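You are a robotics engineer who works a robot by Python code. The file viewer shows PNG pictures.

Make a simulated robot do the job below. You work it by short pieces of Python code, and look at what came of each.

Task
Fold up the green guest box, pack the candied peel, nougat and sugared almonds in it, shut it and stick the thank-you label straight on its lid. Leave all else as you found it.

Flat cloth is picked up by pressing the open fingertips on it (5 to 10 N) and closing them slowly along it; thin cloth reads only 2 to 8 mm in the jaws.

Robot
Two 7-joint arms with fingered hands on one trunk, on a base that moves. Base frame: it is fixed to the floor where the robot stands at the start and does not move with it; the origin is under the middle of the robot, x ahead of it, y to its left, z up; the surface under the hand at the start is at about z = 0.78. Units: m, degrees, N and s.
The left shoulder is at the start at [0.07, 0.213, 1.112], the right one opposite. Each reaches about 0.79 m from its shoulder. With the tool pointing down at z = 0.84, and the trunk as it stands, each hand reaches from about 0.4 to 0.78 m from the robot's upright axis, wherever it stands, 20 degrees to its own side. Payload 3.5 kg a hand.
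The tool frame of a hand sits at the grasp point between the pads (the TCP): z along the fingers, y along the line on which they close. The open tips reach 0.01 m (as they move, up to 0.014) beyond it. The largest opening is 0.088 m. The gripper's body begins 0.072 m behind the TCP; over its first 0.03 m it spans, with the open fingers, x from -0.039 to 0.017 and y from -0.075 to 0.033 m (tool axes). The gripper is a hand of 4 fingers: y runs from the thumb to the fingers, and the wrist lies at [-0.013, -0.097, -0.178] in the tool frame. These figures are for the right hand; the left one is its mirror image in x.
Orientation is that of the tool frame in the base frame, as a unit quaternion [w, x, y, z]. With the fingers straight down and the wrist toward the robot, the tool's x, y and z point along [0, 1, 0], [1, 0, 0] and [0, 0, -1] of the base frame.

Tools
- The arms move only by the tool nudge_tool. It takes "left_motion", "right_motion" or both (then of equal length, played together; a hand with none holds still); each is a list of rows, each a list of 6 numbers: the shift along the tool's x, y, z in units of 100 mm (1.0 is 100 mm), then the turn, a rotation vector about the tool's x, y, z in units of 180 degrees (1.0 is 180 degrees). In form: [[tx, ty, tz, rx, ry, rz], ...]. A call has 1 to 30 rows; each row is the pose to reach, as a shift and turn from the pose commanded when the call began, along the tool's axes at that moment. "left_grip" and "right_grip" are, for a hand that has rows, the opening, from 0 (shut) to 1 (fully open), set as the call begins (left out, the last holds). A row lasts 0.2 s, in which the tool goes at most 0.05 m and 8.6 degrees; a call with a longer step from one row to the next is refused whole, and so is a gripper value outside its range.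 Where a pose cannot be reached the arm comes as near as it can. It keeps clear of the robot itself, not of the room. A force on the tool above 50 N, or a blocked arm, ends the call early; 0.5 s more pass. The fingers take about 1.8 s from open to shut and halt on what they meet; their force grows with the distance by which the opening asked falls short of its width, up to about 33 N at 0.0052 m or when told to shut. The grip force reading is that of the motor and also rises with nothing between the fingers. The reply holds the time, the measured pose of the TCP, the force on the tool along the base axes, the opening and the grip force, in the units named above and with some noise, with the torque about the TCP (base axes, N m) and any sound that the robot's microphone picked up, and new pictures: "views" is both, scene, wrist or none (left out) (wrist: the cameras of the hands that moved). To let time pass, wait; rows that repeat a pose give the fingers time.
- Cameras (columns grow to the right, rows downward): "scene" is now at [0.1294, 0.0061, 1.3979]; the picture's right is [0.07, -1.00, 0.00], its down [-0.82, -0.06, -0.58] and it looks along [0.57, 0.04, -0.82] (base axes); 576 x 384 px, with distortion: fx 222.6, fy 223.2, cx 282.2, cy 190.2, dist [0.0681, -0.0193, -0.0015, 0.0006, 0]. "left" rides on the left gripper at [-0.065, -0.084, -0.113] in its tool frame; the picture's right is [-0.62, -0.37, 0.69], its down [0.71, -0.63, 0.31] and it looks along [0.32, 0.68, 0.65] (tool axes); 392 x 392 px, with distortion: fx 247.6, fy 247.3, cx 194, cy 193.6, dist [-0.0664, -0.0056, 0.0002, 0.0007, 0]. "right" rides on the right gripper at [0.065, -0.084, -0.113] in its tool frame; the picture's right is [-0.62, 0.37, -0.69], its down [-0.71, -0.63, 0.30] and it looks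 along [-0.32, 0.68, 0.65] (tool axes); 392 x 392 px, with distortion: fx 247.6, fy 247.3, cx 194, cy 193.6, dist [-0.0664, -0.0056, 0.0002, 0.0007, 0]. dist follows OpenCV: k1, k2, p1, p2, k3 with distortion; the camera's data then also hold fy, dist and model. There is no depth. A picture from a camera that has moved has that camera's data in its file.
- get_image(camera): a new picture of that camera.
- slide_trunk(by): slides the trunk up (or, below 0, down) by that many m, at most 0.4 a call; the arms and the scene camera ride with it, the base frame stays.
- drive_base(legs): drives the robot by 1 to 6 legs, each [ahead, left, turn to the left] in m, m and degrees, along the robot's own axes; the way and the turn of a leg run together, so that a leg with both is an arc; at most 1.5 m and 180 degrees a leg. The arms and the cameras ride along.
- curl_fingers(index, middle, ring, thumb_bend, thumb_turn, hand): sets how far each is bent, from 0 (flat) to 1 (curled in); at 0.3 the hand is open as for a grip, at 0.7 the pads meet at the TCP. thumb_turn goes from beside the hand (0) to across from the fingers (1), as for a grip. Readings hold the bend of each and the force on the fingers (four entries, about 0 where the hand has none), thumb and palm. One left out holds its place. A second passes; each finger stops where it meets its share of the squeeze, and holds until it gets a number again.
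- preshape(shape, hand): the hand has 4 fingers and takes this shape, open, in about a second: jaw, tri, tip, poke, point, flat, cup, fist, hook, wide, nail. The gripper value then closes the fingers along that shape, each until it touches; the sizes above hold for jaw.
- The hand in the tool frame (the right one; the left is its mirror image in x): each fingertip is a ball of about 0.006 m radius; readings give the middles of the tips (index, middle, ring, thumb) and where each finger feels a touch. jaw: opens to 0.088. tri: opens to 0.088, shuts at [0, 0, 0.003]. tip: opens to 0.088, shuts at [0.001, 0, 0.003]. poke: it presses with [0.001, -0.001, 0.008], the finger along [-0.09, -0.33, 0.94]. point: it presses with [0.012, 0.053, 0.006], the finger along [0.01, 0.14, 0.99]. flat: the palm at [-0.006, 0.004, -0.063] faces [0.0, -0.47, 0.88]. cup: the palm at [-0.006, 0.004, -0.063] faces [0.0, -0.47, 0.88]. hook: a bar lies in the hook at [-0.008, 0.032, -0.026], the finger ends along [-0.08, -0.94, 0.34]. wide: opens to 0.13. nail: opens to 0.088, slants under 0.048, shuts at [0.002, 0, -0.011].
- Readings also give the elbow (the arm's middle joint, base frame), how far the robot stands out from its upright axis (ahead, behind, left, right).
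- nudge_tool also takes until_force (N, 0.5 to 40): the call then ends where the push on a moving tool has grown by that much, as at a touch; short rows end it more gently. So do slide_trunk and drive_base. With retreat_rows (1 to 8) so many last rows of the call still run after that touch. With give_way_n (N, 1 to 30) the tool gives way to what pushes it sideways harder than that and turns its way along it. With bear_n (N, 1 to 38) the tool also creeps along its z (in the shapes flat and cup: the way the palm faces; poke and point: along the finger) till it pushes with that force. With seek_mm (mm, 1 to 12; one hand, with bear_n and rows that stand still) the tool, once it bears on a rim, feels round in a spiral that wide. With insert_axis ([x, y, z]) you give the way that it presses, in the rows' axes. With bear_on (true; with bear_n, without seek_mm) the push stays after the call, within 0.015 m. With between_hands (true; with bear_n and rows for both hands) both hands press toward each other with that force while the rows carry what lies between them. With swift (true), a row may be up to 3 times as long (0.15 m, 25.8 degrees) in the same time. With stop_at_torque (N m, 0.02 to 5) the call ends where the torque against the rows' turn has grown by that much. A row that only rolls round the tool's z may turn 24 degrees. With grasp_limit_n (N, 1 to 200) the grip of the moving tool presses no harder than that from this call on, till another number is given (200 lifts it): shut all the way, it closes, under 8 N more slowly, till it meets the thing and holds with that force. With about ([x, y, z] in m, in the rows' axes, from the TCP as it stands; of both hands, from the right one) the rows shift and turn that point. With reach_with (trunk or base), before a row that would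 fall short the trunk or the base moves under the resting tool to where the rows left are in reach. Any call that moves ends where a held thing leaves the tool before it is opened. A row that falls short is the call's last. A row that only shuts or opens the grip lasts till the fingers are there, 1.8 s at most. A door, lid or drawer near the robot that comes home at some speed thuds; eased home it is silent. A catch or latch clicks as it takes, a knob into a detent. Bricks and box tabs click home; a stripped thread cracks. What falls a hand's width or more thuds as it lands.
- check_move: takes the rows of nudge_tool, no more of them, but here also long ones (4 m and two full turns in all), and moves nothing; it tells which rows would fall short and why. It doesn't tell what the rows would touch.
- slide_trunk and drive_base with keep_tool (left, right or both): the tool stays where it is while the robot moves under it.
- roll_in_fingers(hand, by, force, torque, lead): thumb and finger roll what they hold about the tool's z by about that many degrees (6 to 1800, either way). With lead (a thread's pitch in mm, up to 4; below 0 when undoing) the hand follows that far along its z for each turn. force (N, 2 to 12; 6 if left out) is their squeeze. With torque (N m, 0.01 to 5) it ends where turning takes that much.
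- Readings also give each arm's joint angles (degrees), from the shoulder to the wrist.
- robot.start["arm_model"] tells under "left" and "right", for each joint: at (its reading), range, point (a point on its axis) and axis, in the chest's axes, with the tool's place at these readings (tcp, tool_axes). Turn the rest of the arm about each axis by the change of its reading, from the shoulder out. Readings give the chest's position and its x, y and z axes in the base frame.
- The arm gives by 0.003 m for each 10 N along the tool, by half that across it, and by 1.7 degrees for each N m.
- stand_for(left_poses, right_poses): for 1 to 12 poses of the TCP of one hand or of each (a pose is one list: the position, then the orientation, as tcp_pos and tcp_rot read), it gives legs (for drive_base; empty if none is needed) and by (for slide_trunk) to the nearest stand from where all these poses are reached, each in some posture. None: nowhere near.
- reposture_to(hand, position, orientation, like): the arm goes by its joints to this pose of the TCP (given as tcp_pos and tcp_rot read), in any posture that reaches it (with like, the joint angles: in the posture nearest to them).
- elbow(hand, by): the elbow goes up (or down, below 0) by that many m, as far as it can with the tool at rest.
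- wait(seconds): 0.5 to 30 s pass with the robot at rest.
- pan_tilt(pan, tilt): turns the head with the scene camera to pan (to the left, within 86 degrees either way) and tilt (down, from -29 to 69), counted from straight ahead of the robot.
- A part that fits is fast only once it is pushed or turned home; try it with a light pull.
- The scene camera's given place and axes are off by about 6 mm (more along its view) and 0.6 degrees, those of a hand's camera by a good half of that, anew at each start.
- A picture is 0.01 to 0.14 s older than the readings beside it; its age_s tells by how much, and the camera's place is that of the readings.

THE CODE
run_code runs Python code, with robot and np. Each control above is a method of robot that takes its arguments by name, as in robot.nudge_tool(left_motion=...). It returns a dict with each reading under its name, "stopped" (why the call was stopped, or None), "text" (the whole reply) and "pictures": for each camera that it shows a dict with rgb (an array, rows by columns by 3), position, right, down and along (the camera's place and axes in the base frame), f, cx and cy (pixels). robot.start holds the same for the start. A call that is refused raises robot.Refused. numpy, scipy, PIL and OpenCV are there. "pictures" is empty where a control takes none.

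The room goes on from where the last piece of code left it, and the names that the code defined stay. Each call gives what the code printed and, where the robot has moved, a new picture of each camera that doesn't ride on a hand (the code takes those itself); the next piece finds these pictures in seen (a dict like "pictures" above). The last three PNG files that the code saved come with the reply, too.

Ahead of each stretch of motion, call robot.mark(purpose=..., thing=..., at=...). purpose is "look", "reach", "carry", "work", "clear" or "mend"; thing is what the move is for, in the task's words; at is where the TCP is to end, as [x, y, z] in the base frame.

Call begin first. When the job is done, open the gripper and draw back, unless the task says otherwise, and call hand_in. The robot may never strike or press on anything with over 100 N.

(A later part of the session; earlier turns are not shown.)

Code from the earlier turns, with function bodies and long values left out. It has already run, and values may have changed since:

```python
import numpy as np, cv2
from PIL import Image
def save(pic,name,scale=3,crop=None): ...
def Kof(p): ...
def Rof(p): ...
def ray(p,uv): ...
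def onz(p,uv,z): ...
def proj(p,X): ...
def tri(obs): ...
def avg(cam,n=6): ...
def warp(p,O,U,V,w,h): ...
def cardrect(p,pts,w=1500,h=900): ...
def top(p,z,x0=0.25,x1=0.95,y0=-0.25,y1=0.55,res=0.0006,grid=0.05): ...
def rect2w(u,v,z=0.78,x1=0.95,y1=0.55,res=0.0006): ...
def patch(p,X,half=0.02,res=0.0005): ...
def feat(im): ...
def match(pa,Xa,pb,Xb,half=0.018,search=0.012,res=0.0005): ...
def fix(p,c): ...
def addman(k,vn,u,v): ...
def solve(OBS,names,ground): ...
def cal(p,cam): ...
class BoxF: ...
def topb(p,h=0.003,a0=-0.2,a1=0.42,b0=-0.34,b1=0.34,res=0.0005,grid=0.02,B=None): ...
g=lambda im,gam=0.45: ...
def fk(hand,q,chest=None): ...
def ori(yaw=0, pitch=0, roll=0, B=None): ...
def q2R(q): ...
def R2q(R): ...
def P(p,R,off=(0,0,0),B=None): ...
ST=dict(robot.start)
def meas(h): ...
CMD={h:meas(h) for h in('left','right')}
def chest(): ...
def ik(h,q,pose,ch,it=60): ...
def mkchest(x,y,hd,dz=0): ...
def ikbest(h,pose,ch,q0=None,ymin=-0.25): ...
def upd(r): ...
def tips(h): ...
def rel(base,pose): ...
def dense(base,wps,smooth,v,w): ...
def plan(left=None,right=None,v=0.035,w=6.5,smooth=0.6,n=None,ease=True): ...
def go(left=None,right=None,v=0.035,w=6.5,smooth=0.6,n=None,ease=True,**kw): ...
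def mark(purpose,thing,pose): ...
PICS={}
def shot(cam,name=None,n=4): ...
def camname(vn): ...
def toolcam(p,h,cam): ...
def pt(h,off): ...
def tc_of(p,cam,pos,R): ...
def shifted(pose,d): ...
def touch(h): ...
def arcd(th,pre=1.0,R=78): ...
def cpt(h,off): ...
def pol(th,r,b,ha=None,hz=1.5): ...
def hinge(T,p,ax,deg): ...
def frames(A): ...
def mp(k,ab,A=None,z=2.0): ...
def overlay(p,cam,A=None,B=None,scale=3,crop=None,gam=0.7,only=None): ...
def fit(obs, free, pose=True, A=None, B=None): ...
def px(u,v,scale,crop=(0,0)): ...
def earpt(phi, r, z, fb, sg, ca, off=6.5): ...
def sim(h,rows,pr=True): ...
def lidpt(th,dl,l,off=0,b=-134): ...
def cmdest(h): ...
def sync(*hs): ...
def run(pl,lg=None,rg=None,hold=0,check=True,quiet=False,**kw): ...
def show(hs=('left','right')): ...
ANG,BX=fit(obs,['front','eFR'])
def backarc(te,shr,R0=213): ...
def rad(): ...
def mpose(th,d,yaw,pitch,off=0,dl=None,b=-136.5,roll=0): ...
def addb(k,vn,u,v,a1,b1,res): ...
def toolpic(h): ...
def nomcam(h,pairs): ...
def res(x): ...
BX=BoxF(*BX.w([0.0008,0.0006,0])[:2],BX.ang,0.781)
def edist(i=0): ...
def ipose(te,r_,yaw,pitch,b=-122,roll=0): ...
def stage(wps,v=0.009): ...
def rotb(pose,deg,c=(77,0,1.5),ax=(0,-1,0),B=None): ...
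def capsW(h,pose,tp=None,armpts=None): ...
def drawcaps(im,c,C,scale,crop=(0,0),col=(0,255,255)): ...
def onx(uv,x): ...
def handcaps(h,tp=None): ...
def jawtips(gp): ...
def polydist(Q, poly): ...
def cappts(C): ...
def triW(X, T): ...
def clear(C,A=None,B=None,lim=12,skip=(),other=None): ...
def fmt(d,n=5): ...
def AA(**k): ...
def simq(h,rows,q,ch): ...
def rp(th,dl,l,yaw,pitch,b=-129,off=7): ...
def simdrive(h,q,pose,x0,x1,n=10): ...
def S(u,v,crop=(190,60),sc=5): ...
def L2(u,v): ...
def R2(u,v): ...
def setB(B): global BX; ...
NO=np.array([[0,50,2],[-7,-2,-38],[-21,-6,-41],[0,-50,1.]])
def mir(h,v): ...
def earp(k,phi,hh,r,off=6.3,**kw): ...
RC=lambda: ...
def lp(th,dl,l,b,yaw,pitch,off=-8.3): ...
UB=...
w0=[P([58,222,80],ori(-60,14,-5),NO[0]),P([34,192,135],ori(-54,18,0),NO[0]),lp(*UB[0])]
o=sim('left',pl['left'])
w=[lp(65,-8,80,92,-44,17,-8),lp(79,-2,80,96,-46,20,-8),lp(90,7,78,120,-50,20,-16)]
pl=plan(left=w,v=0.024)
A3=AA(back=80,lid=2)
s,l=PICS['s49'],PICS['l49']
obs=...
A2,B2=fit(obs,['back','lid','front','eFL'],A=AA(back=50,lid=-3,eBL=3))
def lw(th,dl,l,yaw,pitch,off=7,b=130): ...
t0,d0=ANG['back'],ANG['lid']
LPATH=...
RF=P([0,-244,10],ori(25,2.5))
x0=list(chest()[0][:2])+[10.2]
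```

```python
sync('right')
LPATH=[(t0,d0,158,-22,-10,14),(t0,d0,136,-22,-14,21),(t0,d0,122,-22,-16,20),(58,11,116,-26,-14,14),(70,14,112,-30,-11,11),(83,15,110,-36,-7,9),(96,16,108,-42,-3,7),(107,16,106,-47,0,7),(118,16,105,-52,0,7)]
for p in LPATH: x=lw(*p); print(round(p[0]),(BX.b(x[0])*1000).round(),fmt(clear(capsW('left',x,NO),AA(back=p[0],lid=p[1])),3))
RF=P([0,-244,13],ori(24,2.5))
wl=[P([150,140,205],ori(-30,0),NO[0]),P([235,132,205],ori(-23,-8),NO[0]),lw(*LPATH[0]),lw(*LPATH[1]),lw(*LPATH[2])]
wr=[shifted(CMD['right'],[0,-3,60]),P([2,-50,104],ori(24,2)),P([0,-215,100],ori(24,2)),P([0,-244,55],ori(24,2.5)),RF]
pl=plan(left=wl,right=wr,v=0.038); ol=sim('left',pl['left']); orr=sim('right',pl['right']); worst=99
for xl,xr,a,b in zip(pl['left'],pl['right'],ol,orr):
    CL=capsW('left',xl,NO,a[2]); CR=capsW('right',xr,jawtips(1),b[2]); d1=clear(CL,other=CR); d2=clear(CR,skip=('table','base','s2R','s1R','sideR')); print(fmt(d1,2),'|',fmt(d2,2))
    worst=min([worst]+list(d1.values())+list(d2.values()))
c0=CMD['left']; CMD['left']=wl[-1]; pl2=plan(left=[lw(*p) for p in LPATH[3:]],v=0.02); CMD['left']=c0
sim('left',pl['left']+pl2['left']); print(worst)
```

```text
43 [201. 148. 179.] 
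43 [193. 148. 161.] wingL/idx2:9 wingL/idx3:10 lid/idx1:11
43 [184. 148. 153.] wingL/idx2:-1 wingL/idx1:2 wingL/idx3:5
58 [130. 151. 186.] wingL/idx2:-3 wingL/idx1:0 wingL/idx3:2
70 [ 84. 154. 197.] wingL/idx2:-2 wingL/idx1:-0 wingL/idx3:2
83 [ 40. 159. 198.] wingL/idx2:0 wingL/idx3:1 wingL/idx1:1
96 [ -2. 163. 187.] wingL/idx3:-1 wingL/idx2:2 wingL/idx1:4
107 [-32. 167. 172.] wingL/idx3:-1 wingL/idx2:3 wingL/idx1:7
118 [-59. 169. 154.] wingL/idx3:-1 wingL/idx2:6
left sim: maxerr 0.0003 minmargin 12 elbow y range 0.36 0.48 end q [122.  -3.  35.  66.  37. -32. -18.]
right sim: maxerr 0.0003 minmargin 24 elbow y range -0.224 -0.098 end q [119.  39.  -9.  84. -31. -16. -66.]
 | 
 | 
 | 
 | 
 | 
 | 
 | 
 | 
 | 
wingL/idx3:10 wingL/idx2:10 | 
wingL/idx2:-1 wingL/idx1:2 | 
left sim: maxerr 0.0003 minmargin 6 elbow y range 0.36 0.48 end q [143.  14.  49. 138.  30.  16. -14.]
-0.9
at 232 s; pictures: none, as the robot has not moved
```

```python
mark('mend','green guest box, back wall (take hold again to fold it up)',wl[-1])
run(pl,quiet=True)
r=run({'right':[CMD['right']]*7},bear_n=24,bear_on=True); show(['left'])
mark('mend','green guest box, back wall (fold it up past upright again)',pl2['left'][-1])
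pl2=plan(left=[lw(*p) for p in LPATH[3:]],v=0.02)
run(pl2,hold=2)
s=shot('scene','s50',1); l=shot('left','l50',1); r=shot('right','r50',1); A3=AA(back=118,lid=16)
Image.fromarray(overlay(s,'scene',A3,scale=5,crop=(190,80,480,310))).save('a.png'); Image.fromarray(np.hstack([overlay(l,'left',A3,scale=2),overlay(r,'right',A3,scale=2)])).save('b.png')
```

```text
t 237.9 stopped: None
  right tcp [   2.9 -242.4    8.5] err [-0.8 -0.3  7.6] F [-4.3 -1.6 25.1] mF [-1.32 -0.11 18.91] w 0.0875 ff [0.0, 10.1, 0.0, 0.0, 15.0, 0.0] q [118.  39. -10.  84. -32. -15. -66.] elb [ 0.26 -0.22  1.19]
     tips [[45.7, -218.4, 9.2], [51.9, -230.6, 7.6], [58.4, -242.7, 11.1], [-45.5, -264.1, 5.9]] touch [None, [53.7, -228.1, 2.5], None, [-47.1, -263.4, 2.2]]
t 237.9 stopped: None
  left tcp [181.4 147.7 151.2] err [-2.2 -0.1 -1.4] F [-0.5  0.3 -0.4] mF [0.12 0.14 0.12] w 0.0772 ff [0.0, 0.1, 0.0, 0.0, 0.0, 0.0] q [123.  -3.  35.  67.  37. -31. -18.] elb [0.21 0.36 1.25]
     tips [[224.0, 130.1, 134.9], [191.8, 150.9, 190.2], [195.3, 164.3, 197.2], [136.1, 165.8, 164.0]] touch None
t 242.7 stopped: None
  left tcp [-60.7 171.  153.1] err [-1.9  1.6 -0.5] F [1.2 1.5 1.5] mF [0.83 0.26 0.56] w 0.0755 ff [0.8, 0.1, 0.0, 0.1, 0.0, 0.1] q [143.  14.  50. 139.  30.  17. -12.] elb [0.12 0.43 1.33]
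     tips [[-36.8, 139.1, 149.5], [-56.9, 177.6, 192.8], [-48.3, 189.0, 199.0], [-92.0, 210.4, 151.7]] touch [[-40.0, 138.3, 146.2], None, None, None]
at 243 s; pictures: scene, a.png, b.png
```

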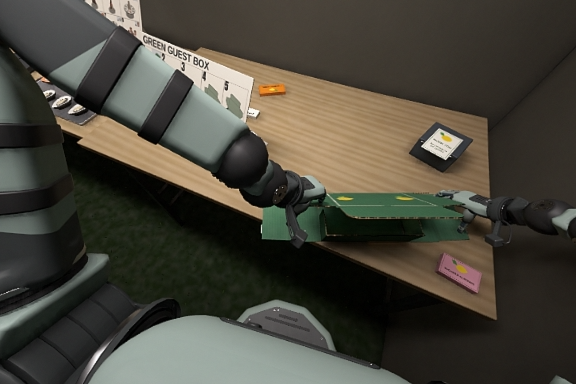

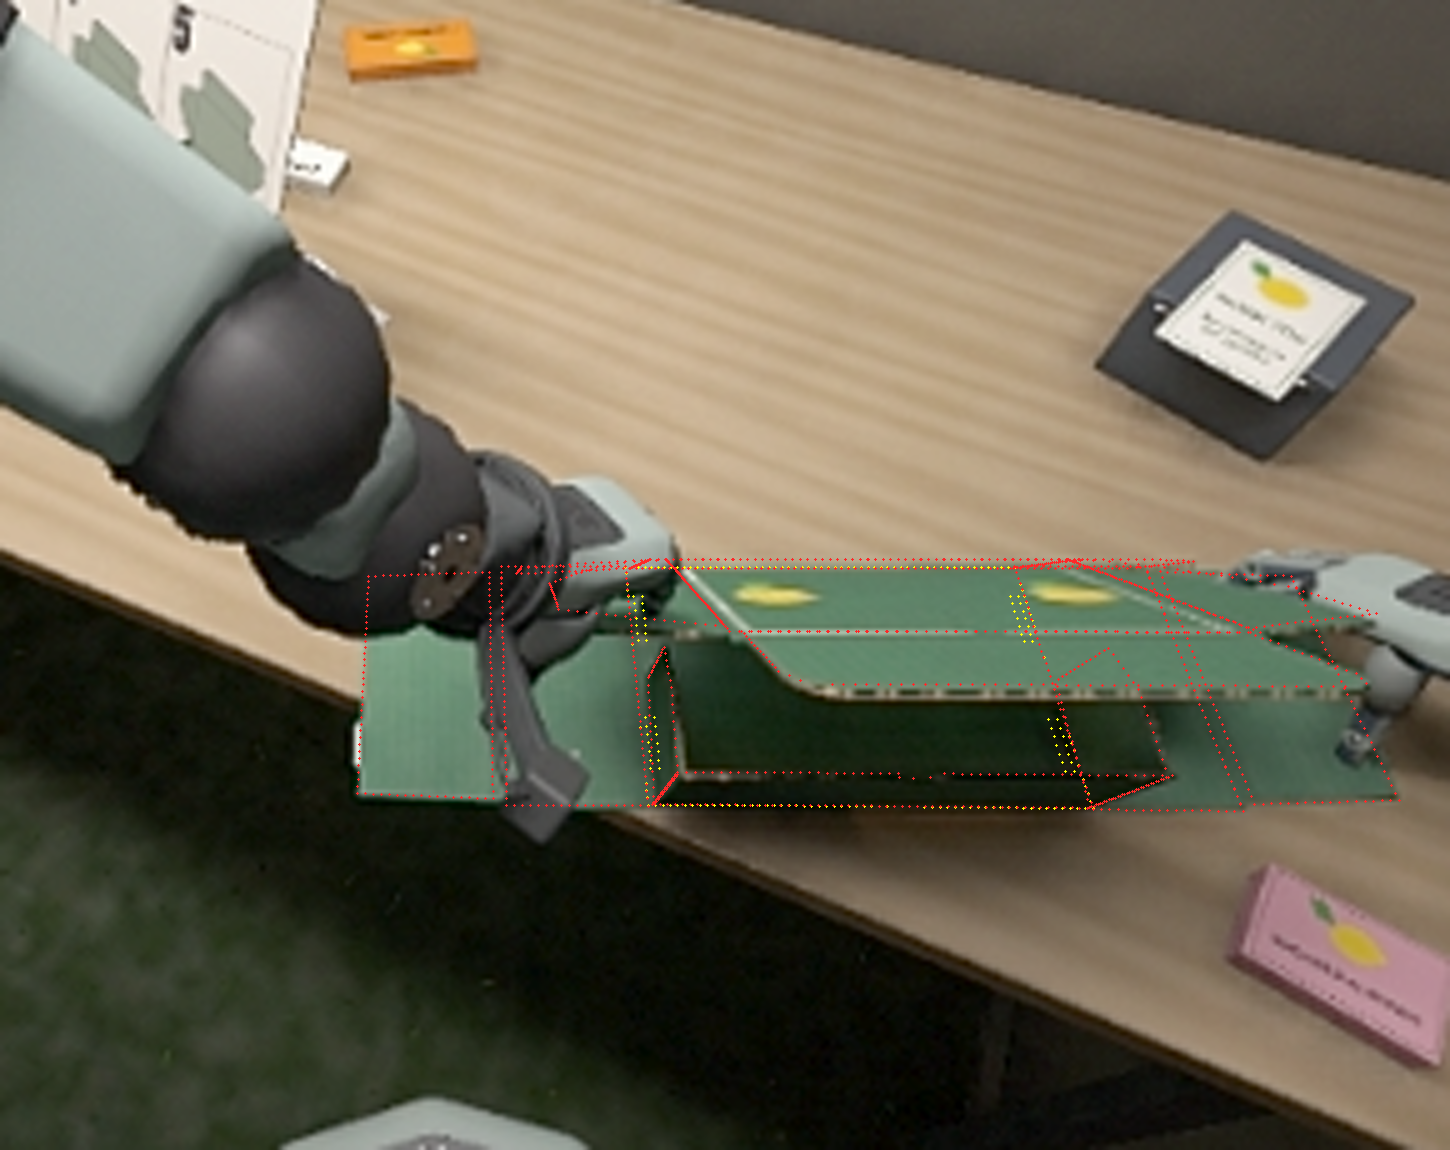

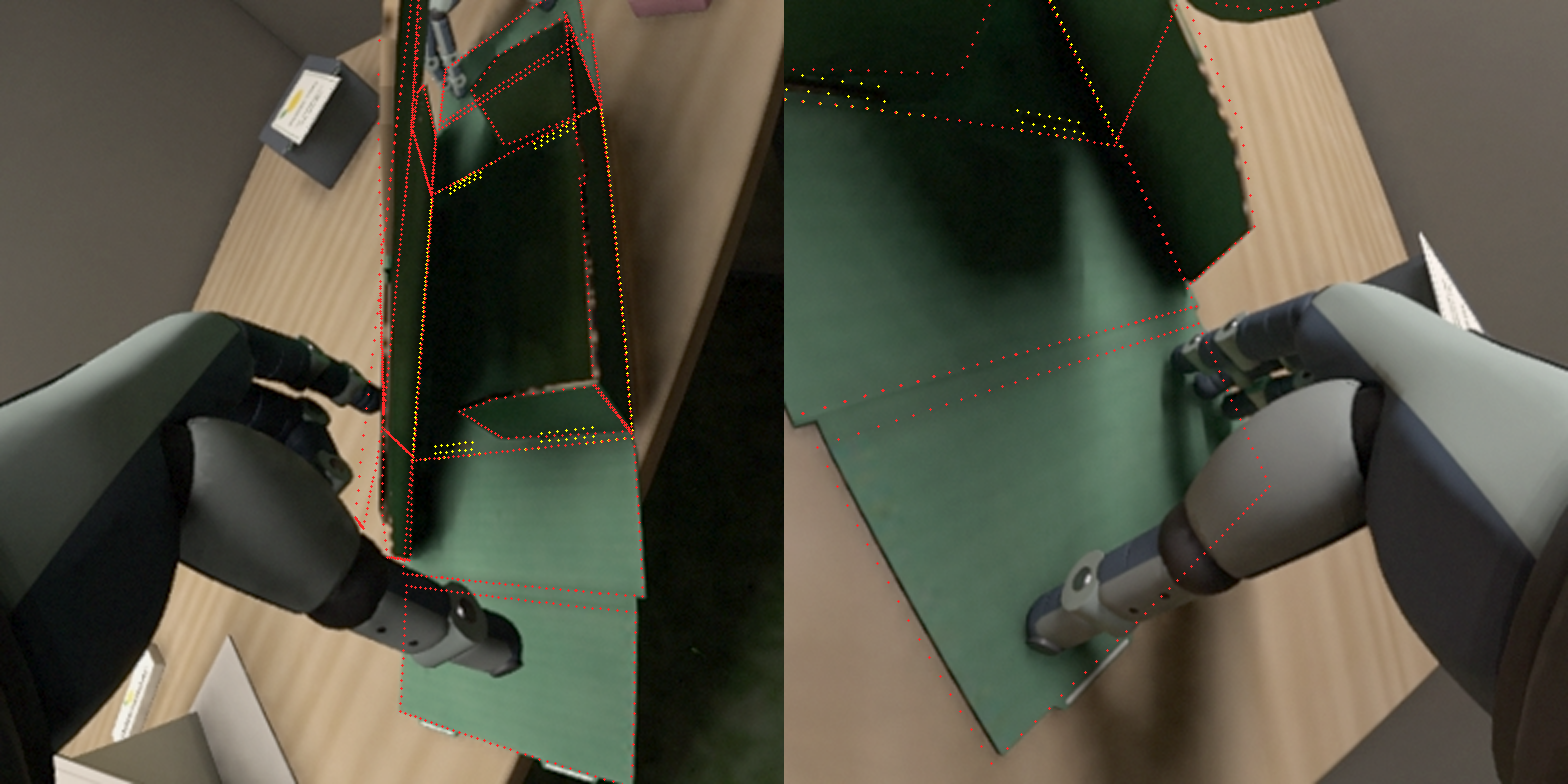

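```python
RP=[(107,13,106,-48,0,7,133),(96,10,108,-45,-3,8,135),(86,8,112,-44,-6,10,142),(82,7,112,-46,-6,17,174),(82,7,100,-50,-2,16,212)]
w=[lw(*p) for p in RP]+[P([106,222,100],ori(-58,4,-10),NO[0]),P([104,214,38],ori(-62,8,-20),NO[0])]
RH=P([-2,-45,13],ori(26,2.5))
pl=plan(left=w,v=0.026,smooth=0.5); o=sim('left',pl['left'])
print([fmt(clear(capsW('left',x,NO,oo[2]),AA(back=85,lid=8)),2) for x,oo in list(zip(pl['left'],o))[6:]])
mark('clear','lid wing (ease it back and let go)',w[-1]); run(pl,quiet=True)
sync('right')
wr=[shifted(CMD['right'],[-3,3,60]),P([-8,-205,104],ori(25,2)),P([-6,-62,104],ori(26,2)),P([-2,-45,55],ori(26,2.5)),RH]
pl=plan(right=wr,v=0.04); o=sim('right',pl['right'])
ds=[clear(capsW('right',x,jawtips(1),oo[2]),AA(back=87,lid=9),skip=('table','base','s2R','s1R','sideR')) for x,oo in zip(pl['right'],o)]; print([fmt(d,2) for d in ds])
s=shot('scene','s51',2); l=shot('left','l51',1); r=shot('right','r51',1); A3=AA(back=84,lid=8)
Image.fromarray(overlay(s,'scene',A3,scale=5,crop=(190,60,480,290))).save('a.png'); Image.fromarray(np.hstack([overlay(l,'left',A3,scale=2),overlay(r,'right',A3,scale=2)])).save('b.png')
```

```text
left sim: maxerr 0.0000 minmargin 8 elbow y range 0.434 0.573 end q [110.  44.  31. 102.  -5. -14. -67.]
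['', '', '', '', '', '', '', '', '']
right sim: maxerr 0.0002 minmargin 26 elbow y range -0.218 -0.124 end q [123.  19.  -1. 114. -24.  13. -60.]
['', '', '', '', '', '', '', '', '', '']
at 247 s; pictures: scene, a.png, b.png
```

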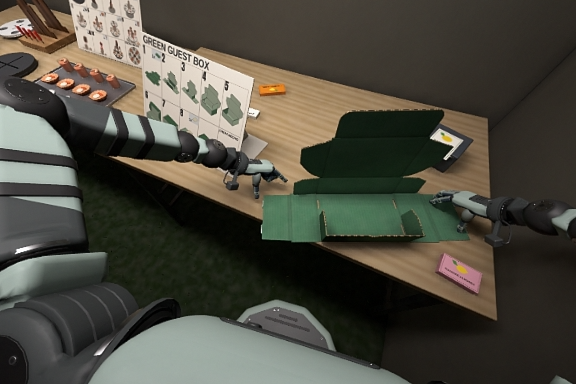

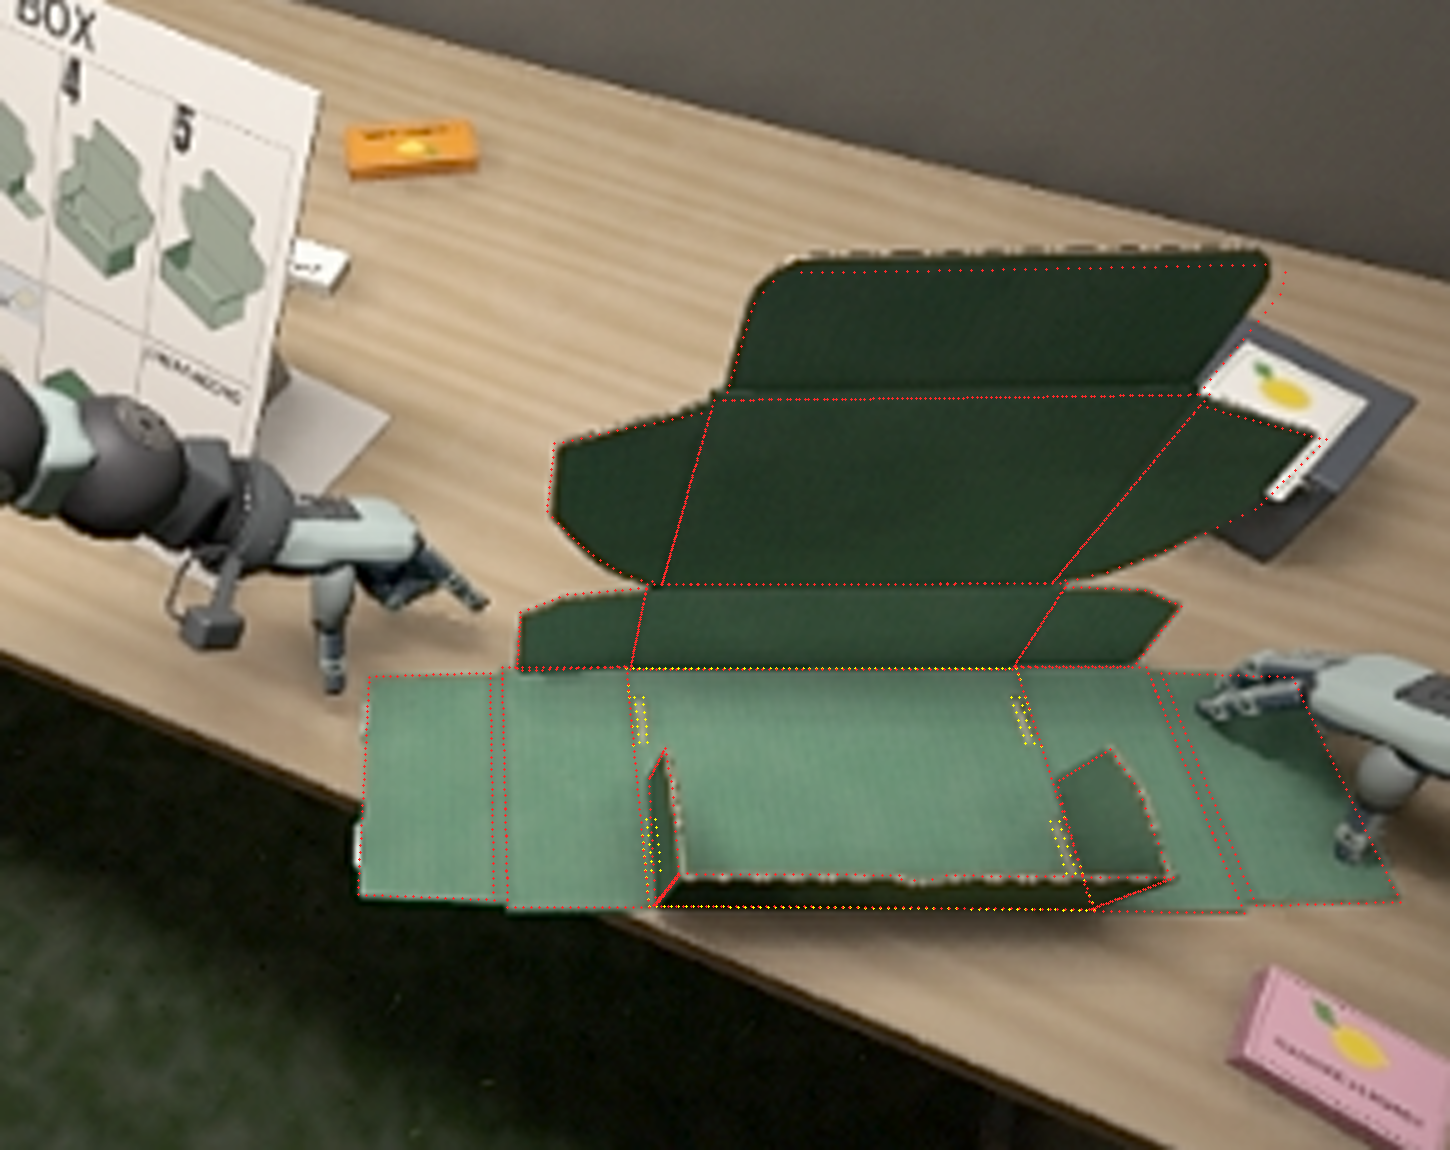

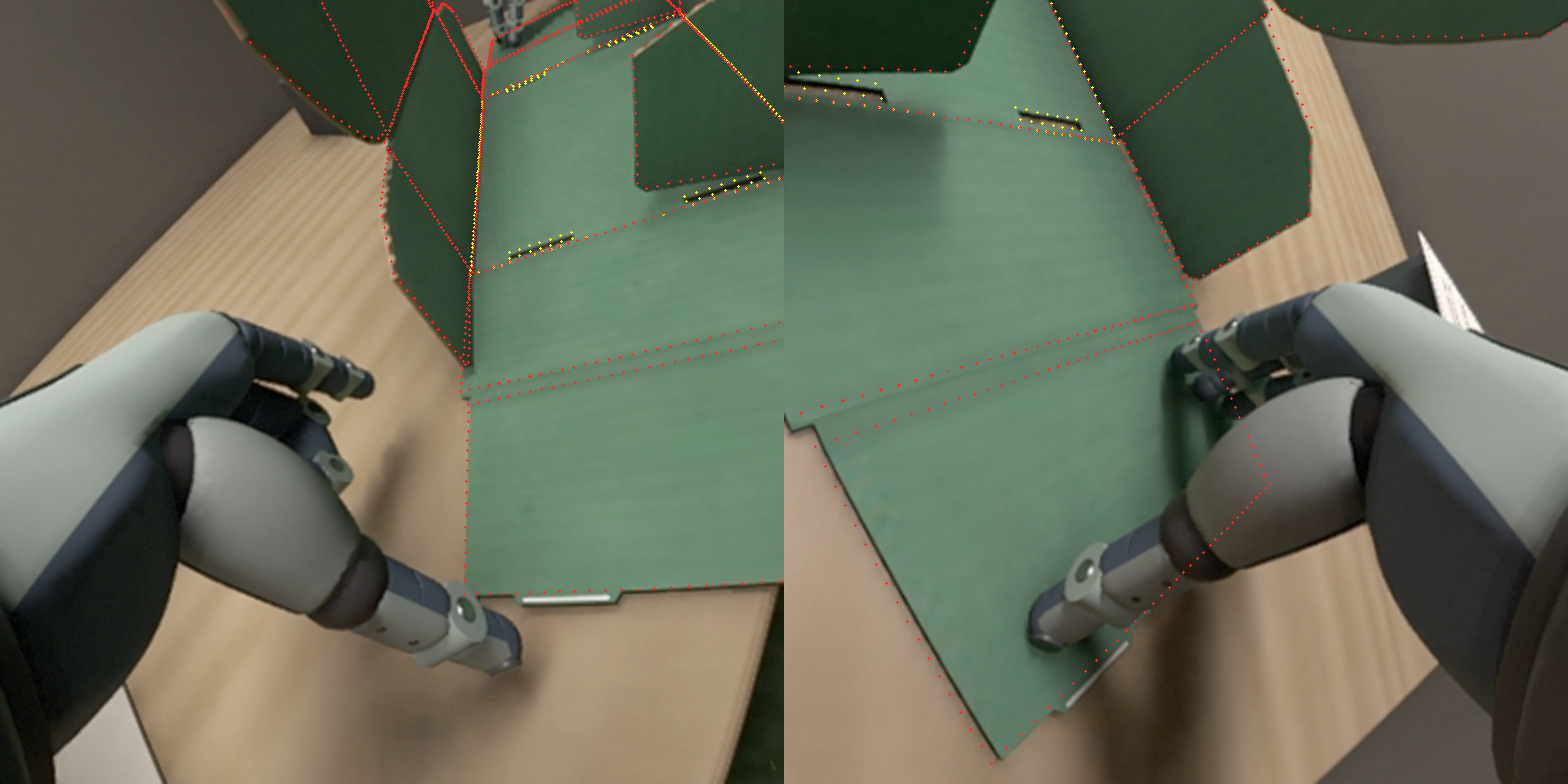

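```python
ANG.update(back=84,lid=7,eBL=3,wingL=0,wingR=0,eBR=0)
mark('reach','green guest box, base (hold it down)',RH); run(pl,quiet=True)
run({'right':[CMD['right']]*7},bear_n=16,bear_on=True)
BE=[(ph,P(earp('eBL',ph,hh,r,back=bk),ori(yw,pi,ro),NO[0])) for ph,yw,pi,ro,hh,r,bk in((3,-62,8,-20,30,58,85),(25,-62,8,-17,30,57,87),(50,-62,8,-10,30,55,87),(75,-63,8,-2,30,53,85),(100,-65,8,5,30,52,84),(116,-67,8,10,30,52,83),(130,-69,8,13,30,52,83))]
for ph,x in BE: print('B',ph,(BX.b(x[0])*1000).round(),fmt(clear(capsW('left',x,NO),AA(eBL=ph,back=86,lid=8),lim=20,skip=('table',),other=RC()),6))
```

```text
t 251.4 stopped: None
  right tcp [ -3.4 -46.2   9.3] err [-0.3 -0.4  5.2] F [-1.2 -2.2 17.3] mF [-0.09 -0.87 13.78] w 0.0809 ff [0.0, 2.4, 0.0, 0.1, 14.5, 0.0] q [123.  19.  -2. 115. -25.  14. -60.] elb [ 0.28 -0.12  1.24]
     tips [[38.6, -20.8, 9.6], [46.4, -32.2, 8.1], [52.1, -44.7, 11.0], [-49.6, -68.3, 5.8]] touch [None, [49.6, -31.6, 1.6], None, [-54.1, -70.1, 1.8]]
B 3 [ 59. 219.  26.] eBL/idx1:-3 eBL/idx2:-1 eBL/idx3:1 s2L/th3:10 eBL/mid1:15 eBL/mid2:17
B 25 [ 37. 216.  28.] eBL/idx1:-2 eBL/idx2:-1 eBL/idx3:-0 s2L/th3:12 eBL/mid1:18 eBL/mid2:20
B 50 [ 17. 202.  28.] eBL/idx2:-1 eBL/idx1:-0 eBL/idx3:-0 s2L/th3:12
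B 75 [  8. 183.  31.] eBL/idx2:-0 eBL/idx3:0 eBL/idx1:1 s2L/th3:14
B 100 [  7. 161.  32.] eBL/idx3:-0 eBL/idx2:0 eBL/idx1:5 s2L/th3:16 s1L/th3:16 sideL/th3:17
B 116 [ 12. 148.  32.] eBL/idx3:-1 eBL/idx2:1 eBL/idx1:8 eFL/idx1:15 sideL/th3:16 s1L/th3:17
B 130 [ 19. 137.  32.] eBL/idx3:-1 eBL/idx2:2 eBL/idx1:11 sideL/th3:16 eFL/palm:18 eFL/idx1:18
at 252 s; pictures: scene
```

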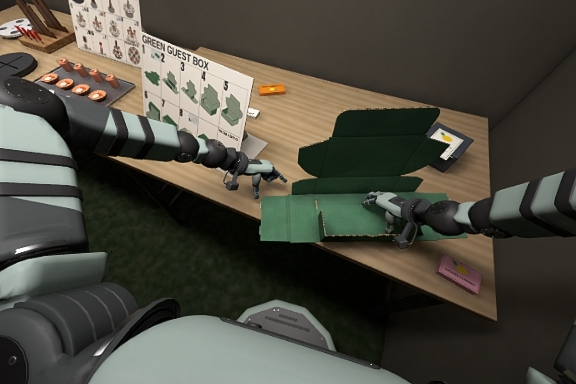

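```python
s=shot('scene','s52',3); l=shot('left','l52',2); r=shot('right','r52',1)
Image.fromarray(overlay(s,'scene',scale=5,crop=(190,60,480,290))).save('a.png'); Image.fromarray(np.hstack([overlay(l,'left',scale=2),overlay(r,'right',scale=2)])).save('b.png')
for yw,ro in((-70,-22),(-75,-25),(-80,-18)):
    x=P(earp('eBL',3,30,59,back=85),ori(yw,8,ro),NO[0]); q,e=ik('left',ST['left_joint angles'],x,chest())
    print(yw,ro,fmt(clear(capsW('left',x,NO,fk('left',q,chest())[2]),lim=20,skip=('table',)),7),q.round())
```

```text
-70 -22 eBL/idx1:-3 eBL/idx2:-1 eBL/idx3:-0 s2L/th3:11 eBL/mid1:17 eBL/mid2:19 [107.  37.  33.  98.  -6. -19. -68.]
-75 -25 eBL/idx3:-0 eBL/idx1:-0 eBL/idx2:0 s2L/th3:11 eBL/mid1:19 [104.  36.  34.  92.  -7. -29. -68.]
-80 -18 eBL/idx1:-3 eBL/idx2:-1 eBL/idx3:-0 s2L/th3:10 eBL/mid1:18 eBL/mid2:20 [107.  34.  32.  93.  -7. -28. -74.]
at 254 s; pictures: a.png, b.png
```

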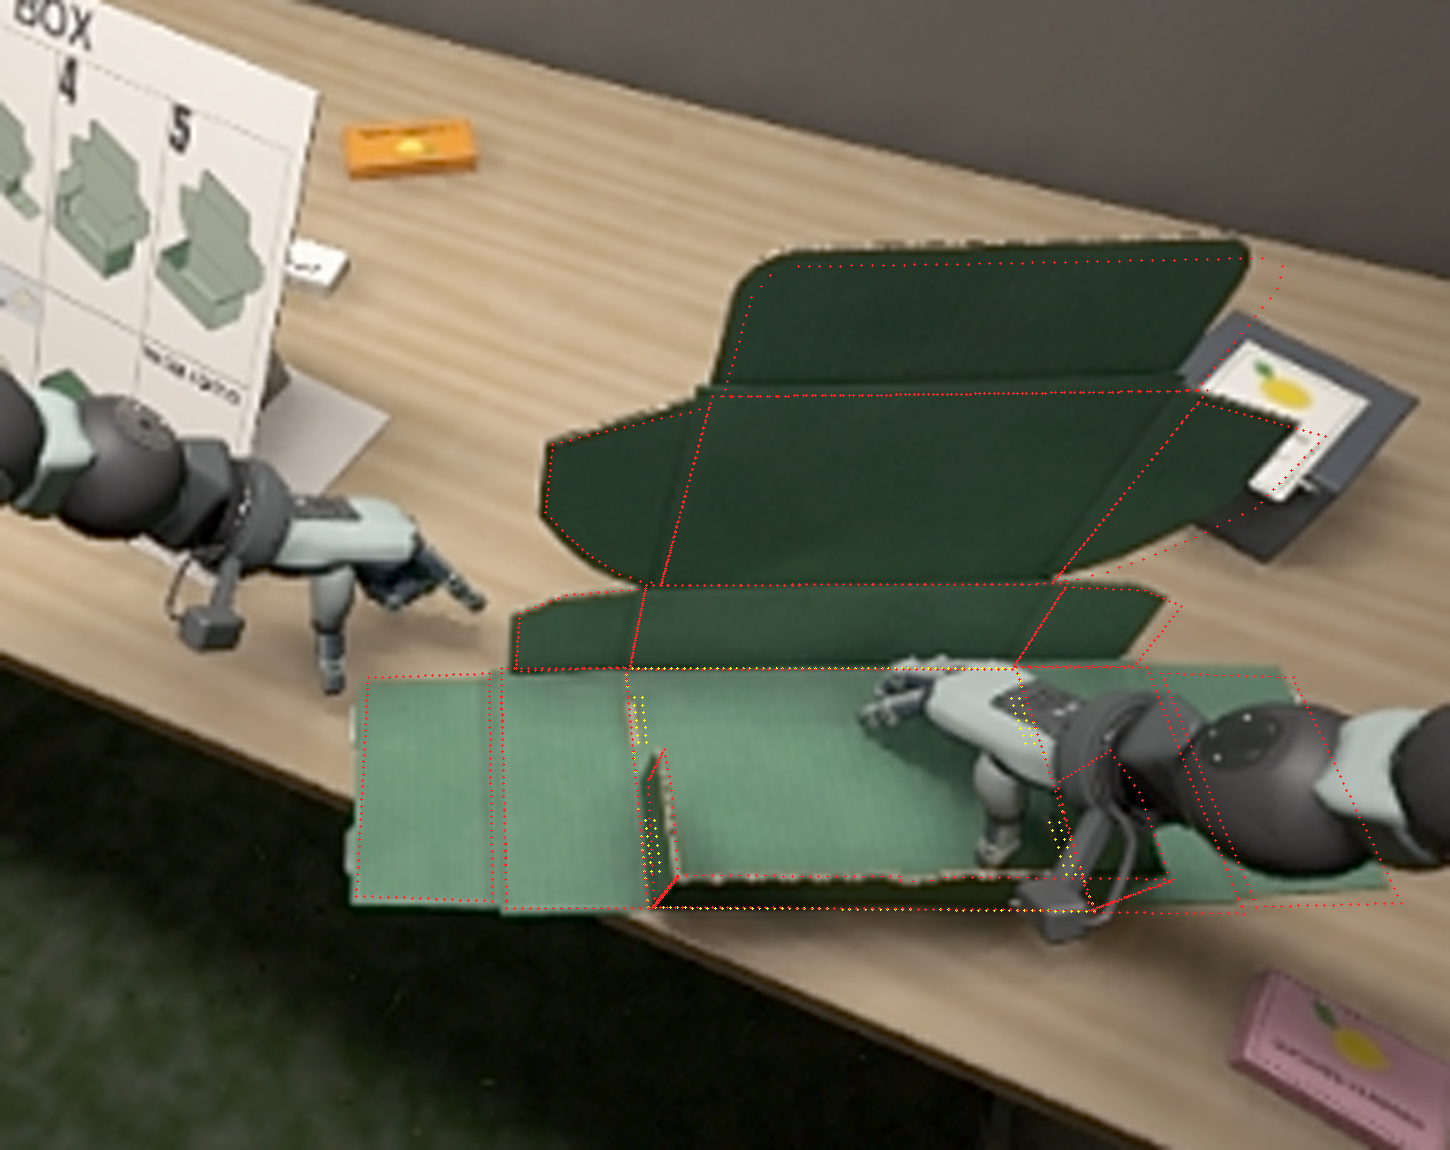

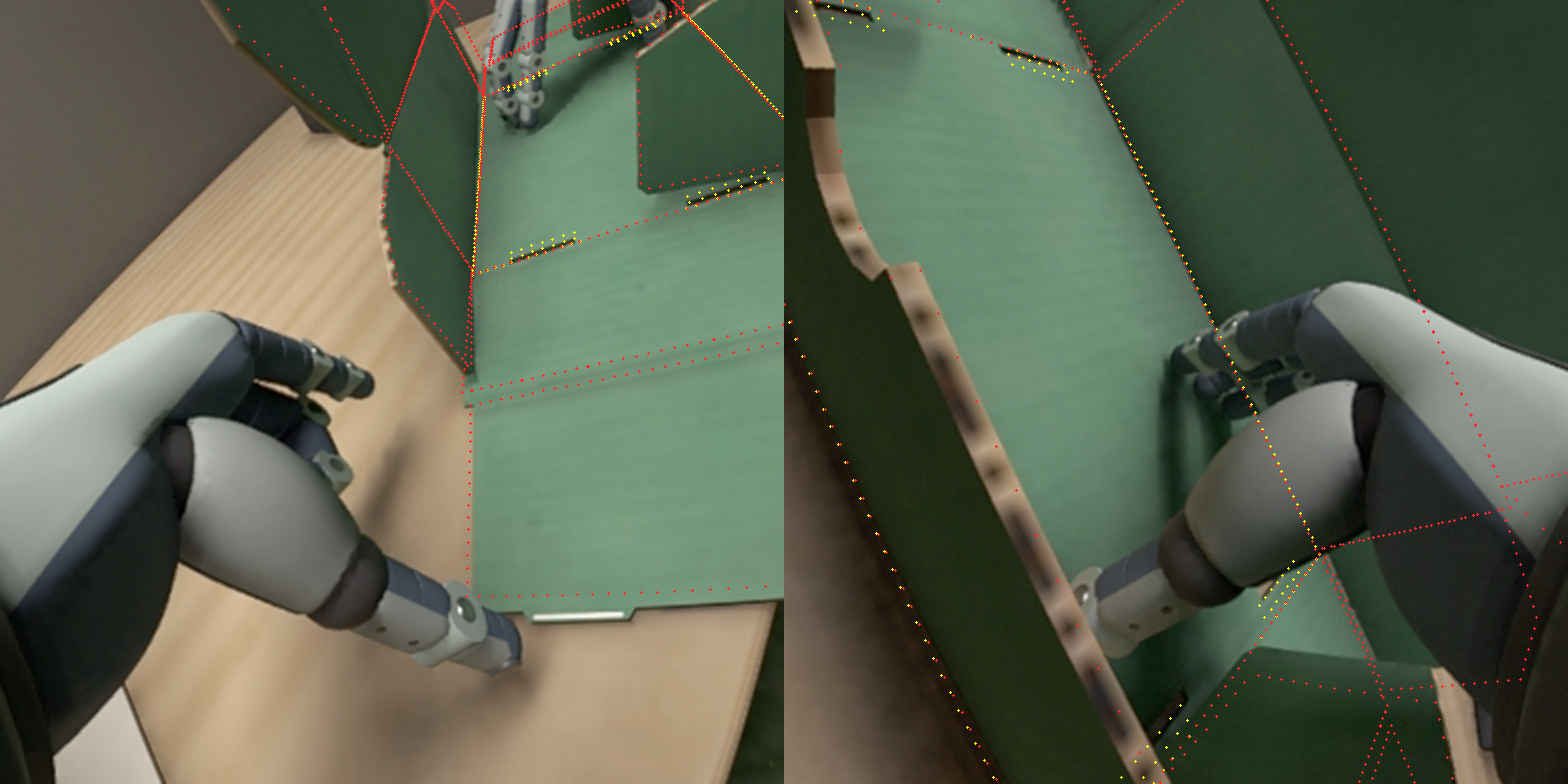

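```python
s,l,r=PICS['s52'],PICS['l52'],PICS['r52']
obs=[(s,'scene','s2L',(-70.5,281),S(351,904)),(s,'scene','sideL',(-77.5,198),S(501,914)),(s,'scene','s2R',(-70.5,-281),S(1388,889)),(s,'scene','sideR',(-77.5,-198),S(1236,903)),(s,'scene','s2R',(70.5,-281),S(1281,668)),
(s,'scene','wingR',(274,-179),S(1299,426)),(s,'scene','wingL',(274,179),S(545,443)),(s,'scene','eBR',(136,-189),S(1167,598)),(s,'scene','lid',(305,109),S(699,388)),(s,'scene','front',(-155,117.5),S(676,880)),
(l,'left','eBL',(83,189),L2(472,375)),(l,'left','eBL',(136,189),L2(394,285)),(l,'left','eFL',(-83,189),L2(651,194)),(l,'left','eFL',(-136,189),L2(638,57)),(l,'left','sideL',(77.5,198),L2(466,407)),(l,'left','wingL',(222,179),L2(236,42)),
(r,'right','base',(77,119),R2(1093,70)),(r,'right','eFR',(-136,-189),R2(1432,668))]
A2,B2=fit(obs,['back','lid','front','eBL','eFL','eFR'])
setB(B2); ANG.update(A2); print(B2.o,B2.ang); sync('left')
bk=ANG['back']
BE=[(ph,P(earp('eBL',ph,hh,r,back=bk+db),ori(yw,pi,ro),NO[0])) for ph,yw,pi,ro,hh,r,db in((3,-74,8,-27,32,59,1),(25,-72,8,-22,32,57,3),(50,-68,8,-13,32,55,3),(75,-66,8,-3,32,53,1),(100,-66,8,5,32,52,0),(116,-67,8,10,32,52,-1),(130,-69,8,13,32,52,-1))]
pre=P(earp('eBL',3,32,60,off=13),ori(-74,8,-27),NO[0])
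mark('work','green guest box, left back ear (fold it in)',BE[-1][1])
go(left=[pre],v=0.02,quiet=True)
pl=plan(left=[x for ph,x in BE[:3]],v=0.014); o=sim('left',pl['left'])
r=run(pl,until_force=3.5)
l=shot('left','l53',1); s=shot('scene','s53',1); A3=AA(eBL=50,back=bk+3)
Image.fromarray(overlay(s,'scene',A3,scale=5,crop=(190,60,480,290))).save('a.png'); Image.fromarray(overlay(l,'left',A3,scale=2)).save('b.png')
```

```text
fit {'back': np.float64(80.8), 'lid': np.float64(11.6), 'front': np.float64(81.5), 'eBL': np.float64(3.6), 'eFL': np.float64(88.3), 'eFR': np.float64(92.7)} dpose [2.  4.2 1.3] res [0.1 0.3 0.3 0.3 0.8 0.9 1.1 1.  1.8 0.7 0.8 0.5 2.8 2.3 2.3 2.9 1.5 0.8]
[0.39381036 0.07727917 0.781     ] 25.55099854139087
left sim: maxerr 0.0001 minmargin 28 elbow y range 0.551 0.556 end q [112.  37.  32. 116.  -3.   3. -70.]
t 259.3 stopped: None
  left tcp [ 24.2 204.3  34. ] err [ 0.3 -0.3  1.5] F [-0.6  0.9 -0.5] mF None w 0.0828 ff [1.2, 0.0, 0.1, 0.0, 0.0, 0.0] q [112.  38.  33. 117.  -2.   4. -71.] elb [0.14 0.55 1.18]
     tips [[43.0, 158.6, 38.9], [35.5, 217.9, 70.4], [47.4, 227.6, 72.8], [3.5, 249.6, 25.9]] touch [[41.5, 151.5, 37.6], None, None, None]
at 260 s; pictures: scene, a.png, b.png
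```

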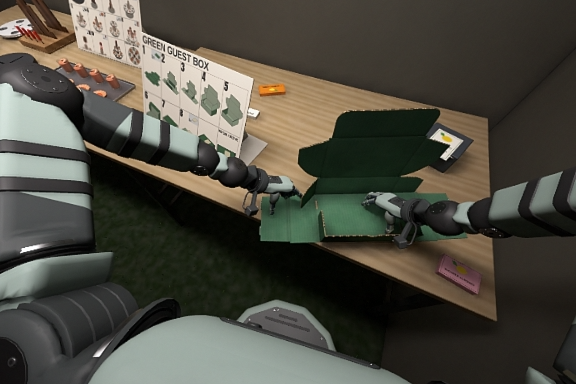

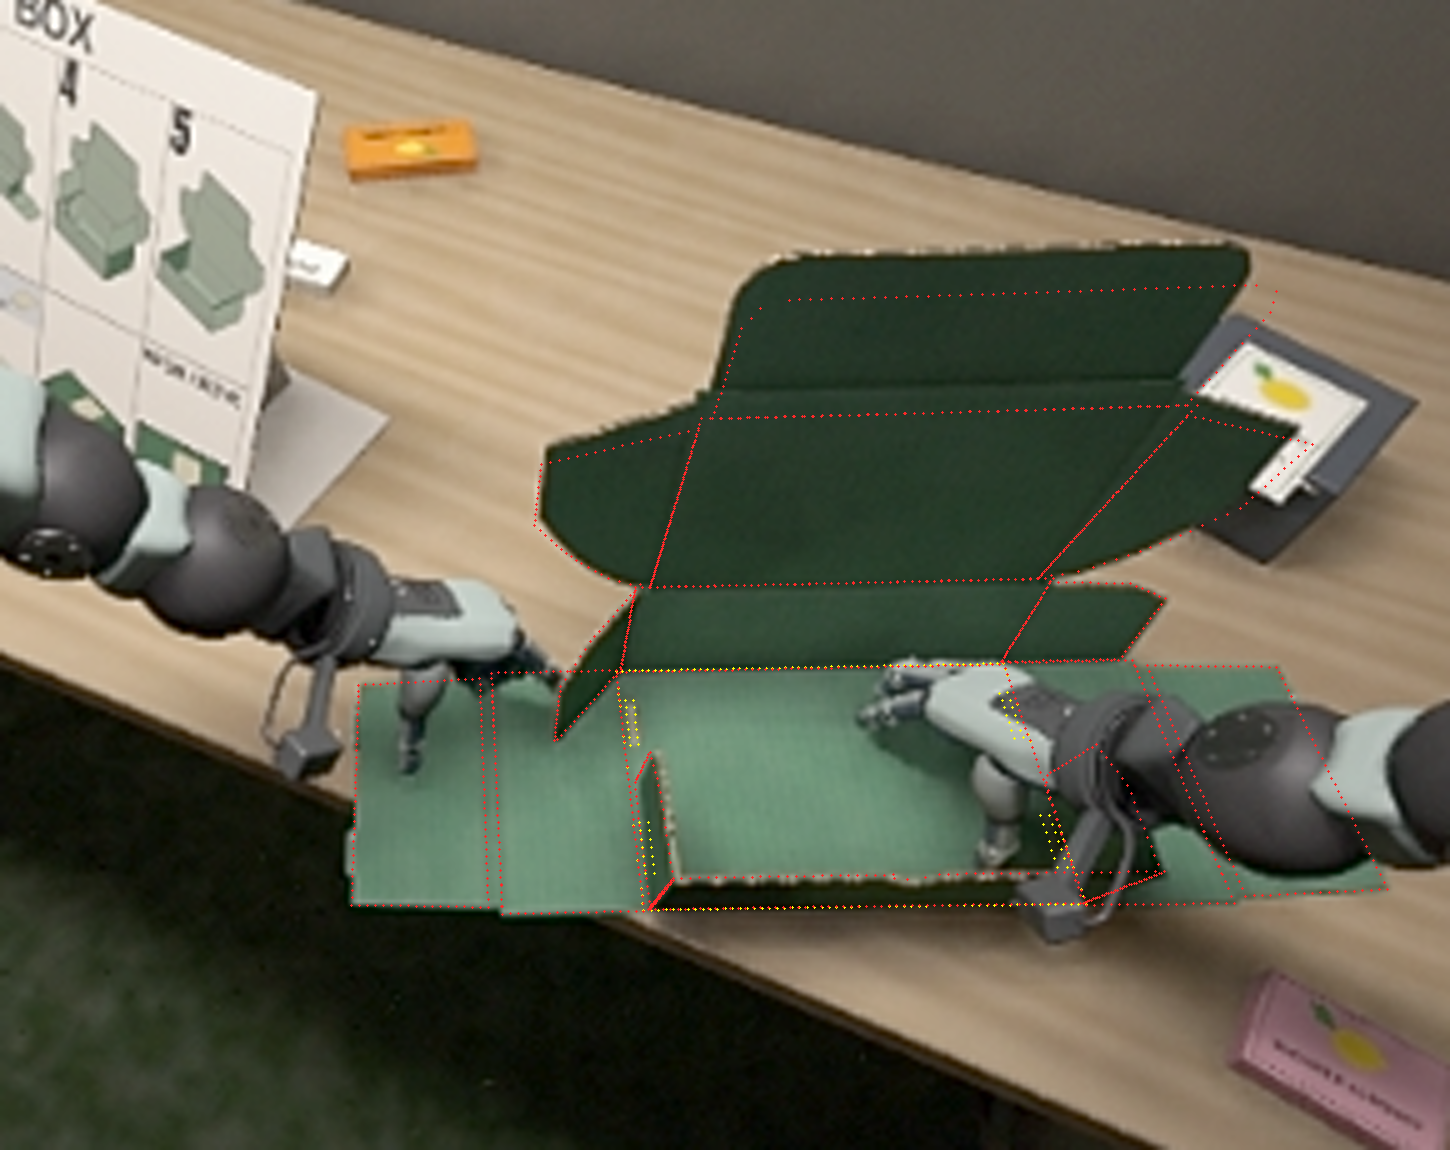

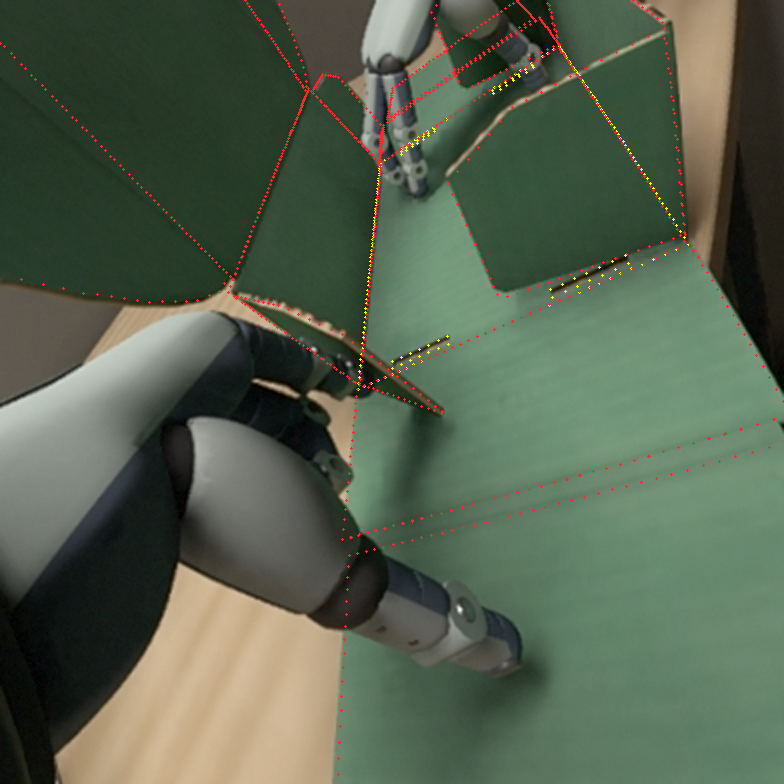

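```python
ANG.update(back=83,lid=7.5); bk=83
BE=[(ph,P(earp('eBL',ph,hh,r,back=bk+db),ori(yw,pi,ro),NO[0])) for ph,yw,pi,ro,hh,r,db in((75,-66,8,-3,32,53,1),(100,-66,8,5,32,52,0),(116,-67,8,10,32,52,0),(129,-69,8,13,32,52,0))]
pl=plan(left=[x for ph,x in BE],v=0.013); o=sim('left',pl['left'])
r=run(pl,hold=4)
l=shot('left','l54',1); s=shot('scene','s54',1); A3=AA(eBL=129)
Image.fromarray(overlay(s,'scene',A3,scale=5,crop=(190,60,480,290))).save('a.png'); Image.fromarray(overlay(l,'left',A3,scale=2)).save('b.png')
```

```text
left sim: maxerr 0.0002 minmargin 20 elbow y range 0.459 0.548 end q [112.  16.  40. 121.  10.  36. -66.]
t 264.6 stopped: None
  left tcp [ 18.5 136.1  34.5] err [-0.6 -1.6  0.6] F [-0.2  1.  -0.7] mF [-0.26  0.99 -0.08] w 0.0828 ff [1.2, 0.0, 0.0, 0.0, 0.1, 0.0] q [113.  16.  39. 121.   9.  36. -66.] elb [0.2  0.46 1.2 ]
     tips [[33.8, 87.6, 40.5], [13.9, 143.2, 74.0], [23.6, 151.8, 82.6], [2.3, 183.2, 26.4]] touch [[39.9, 83.8, 39.7], None, None, None]
at 265 s; pictures: scene, a.png, b.png
```

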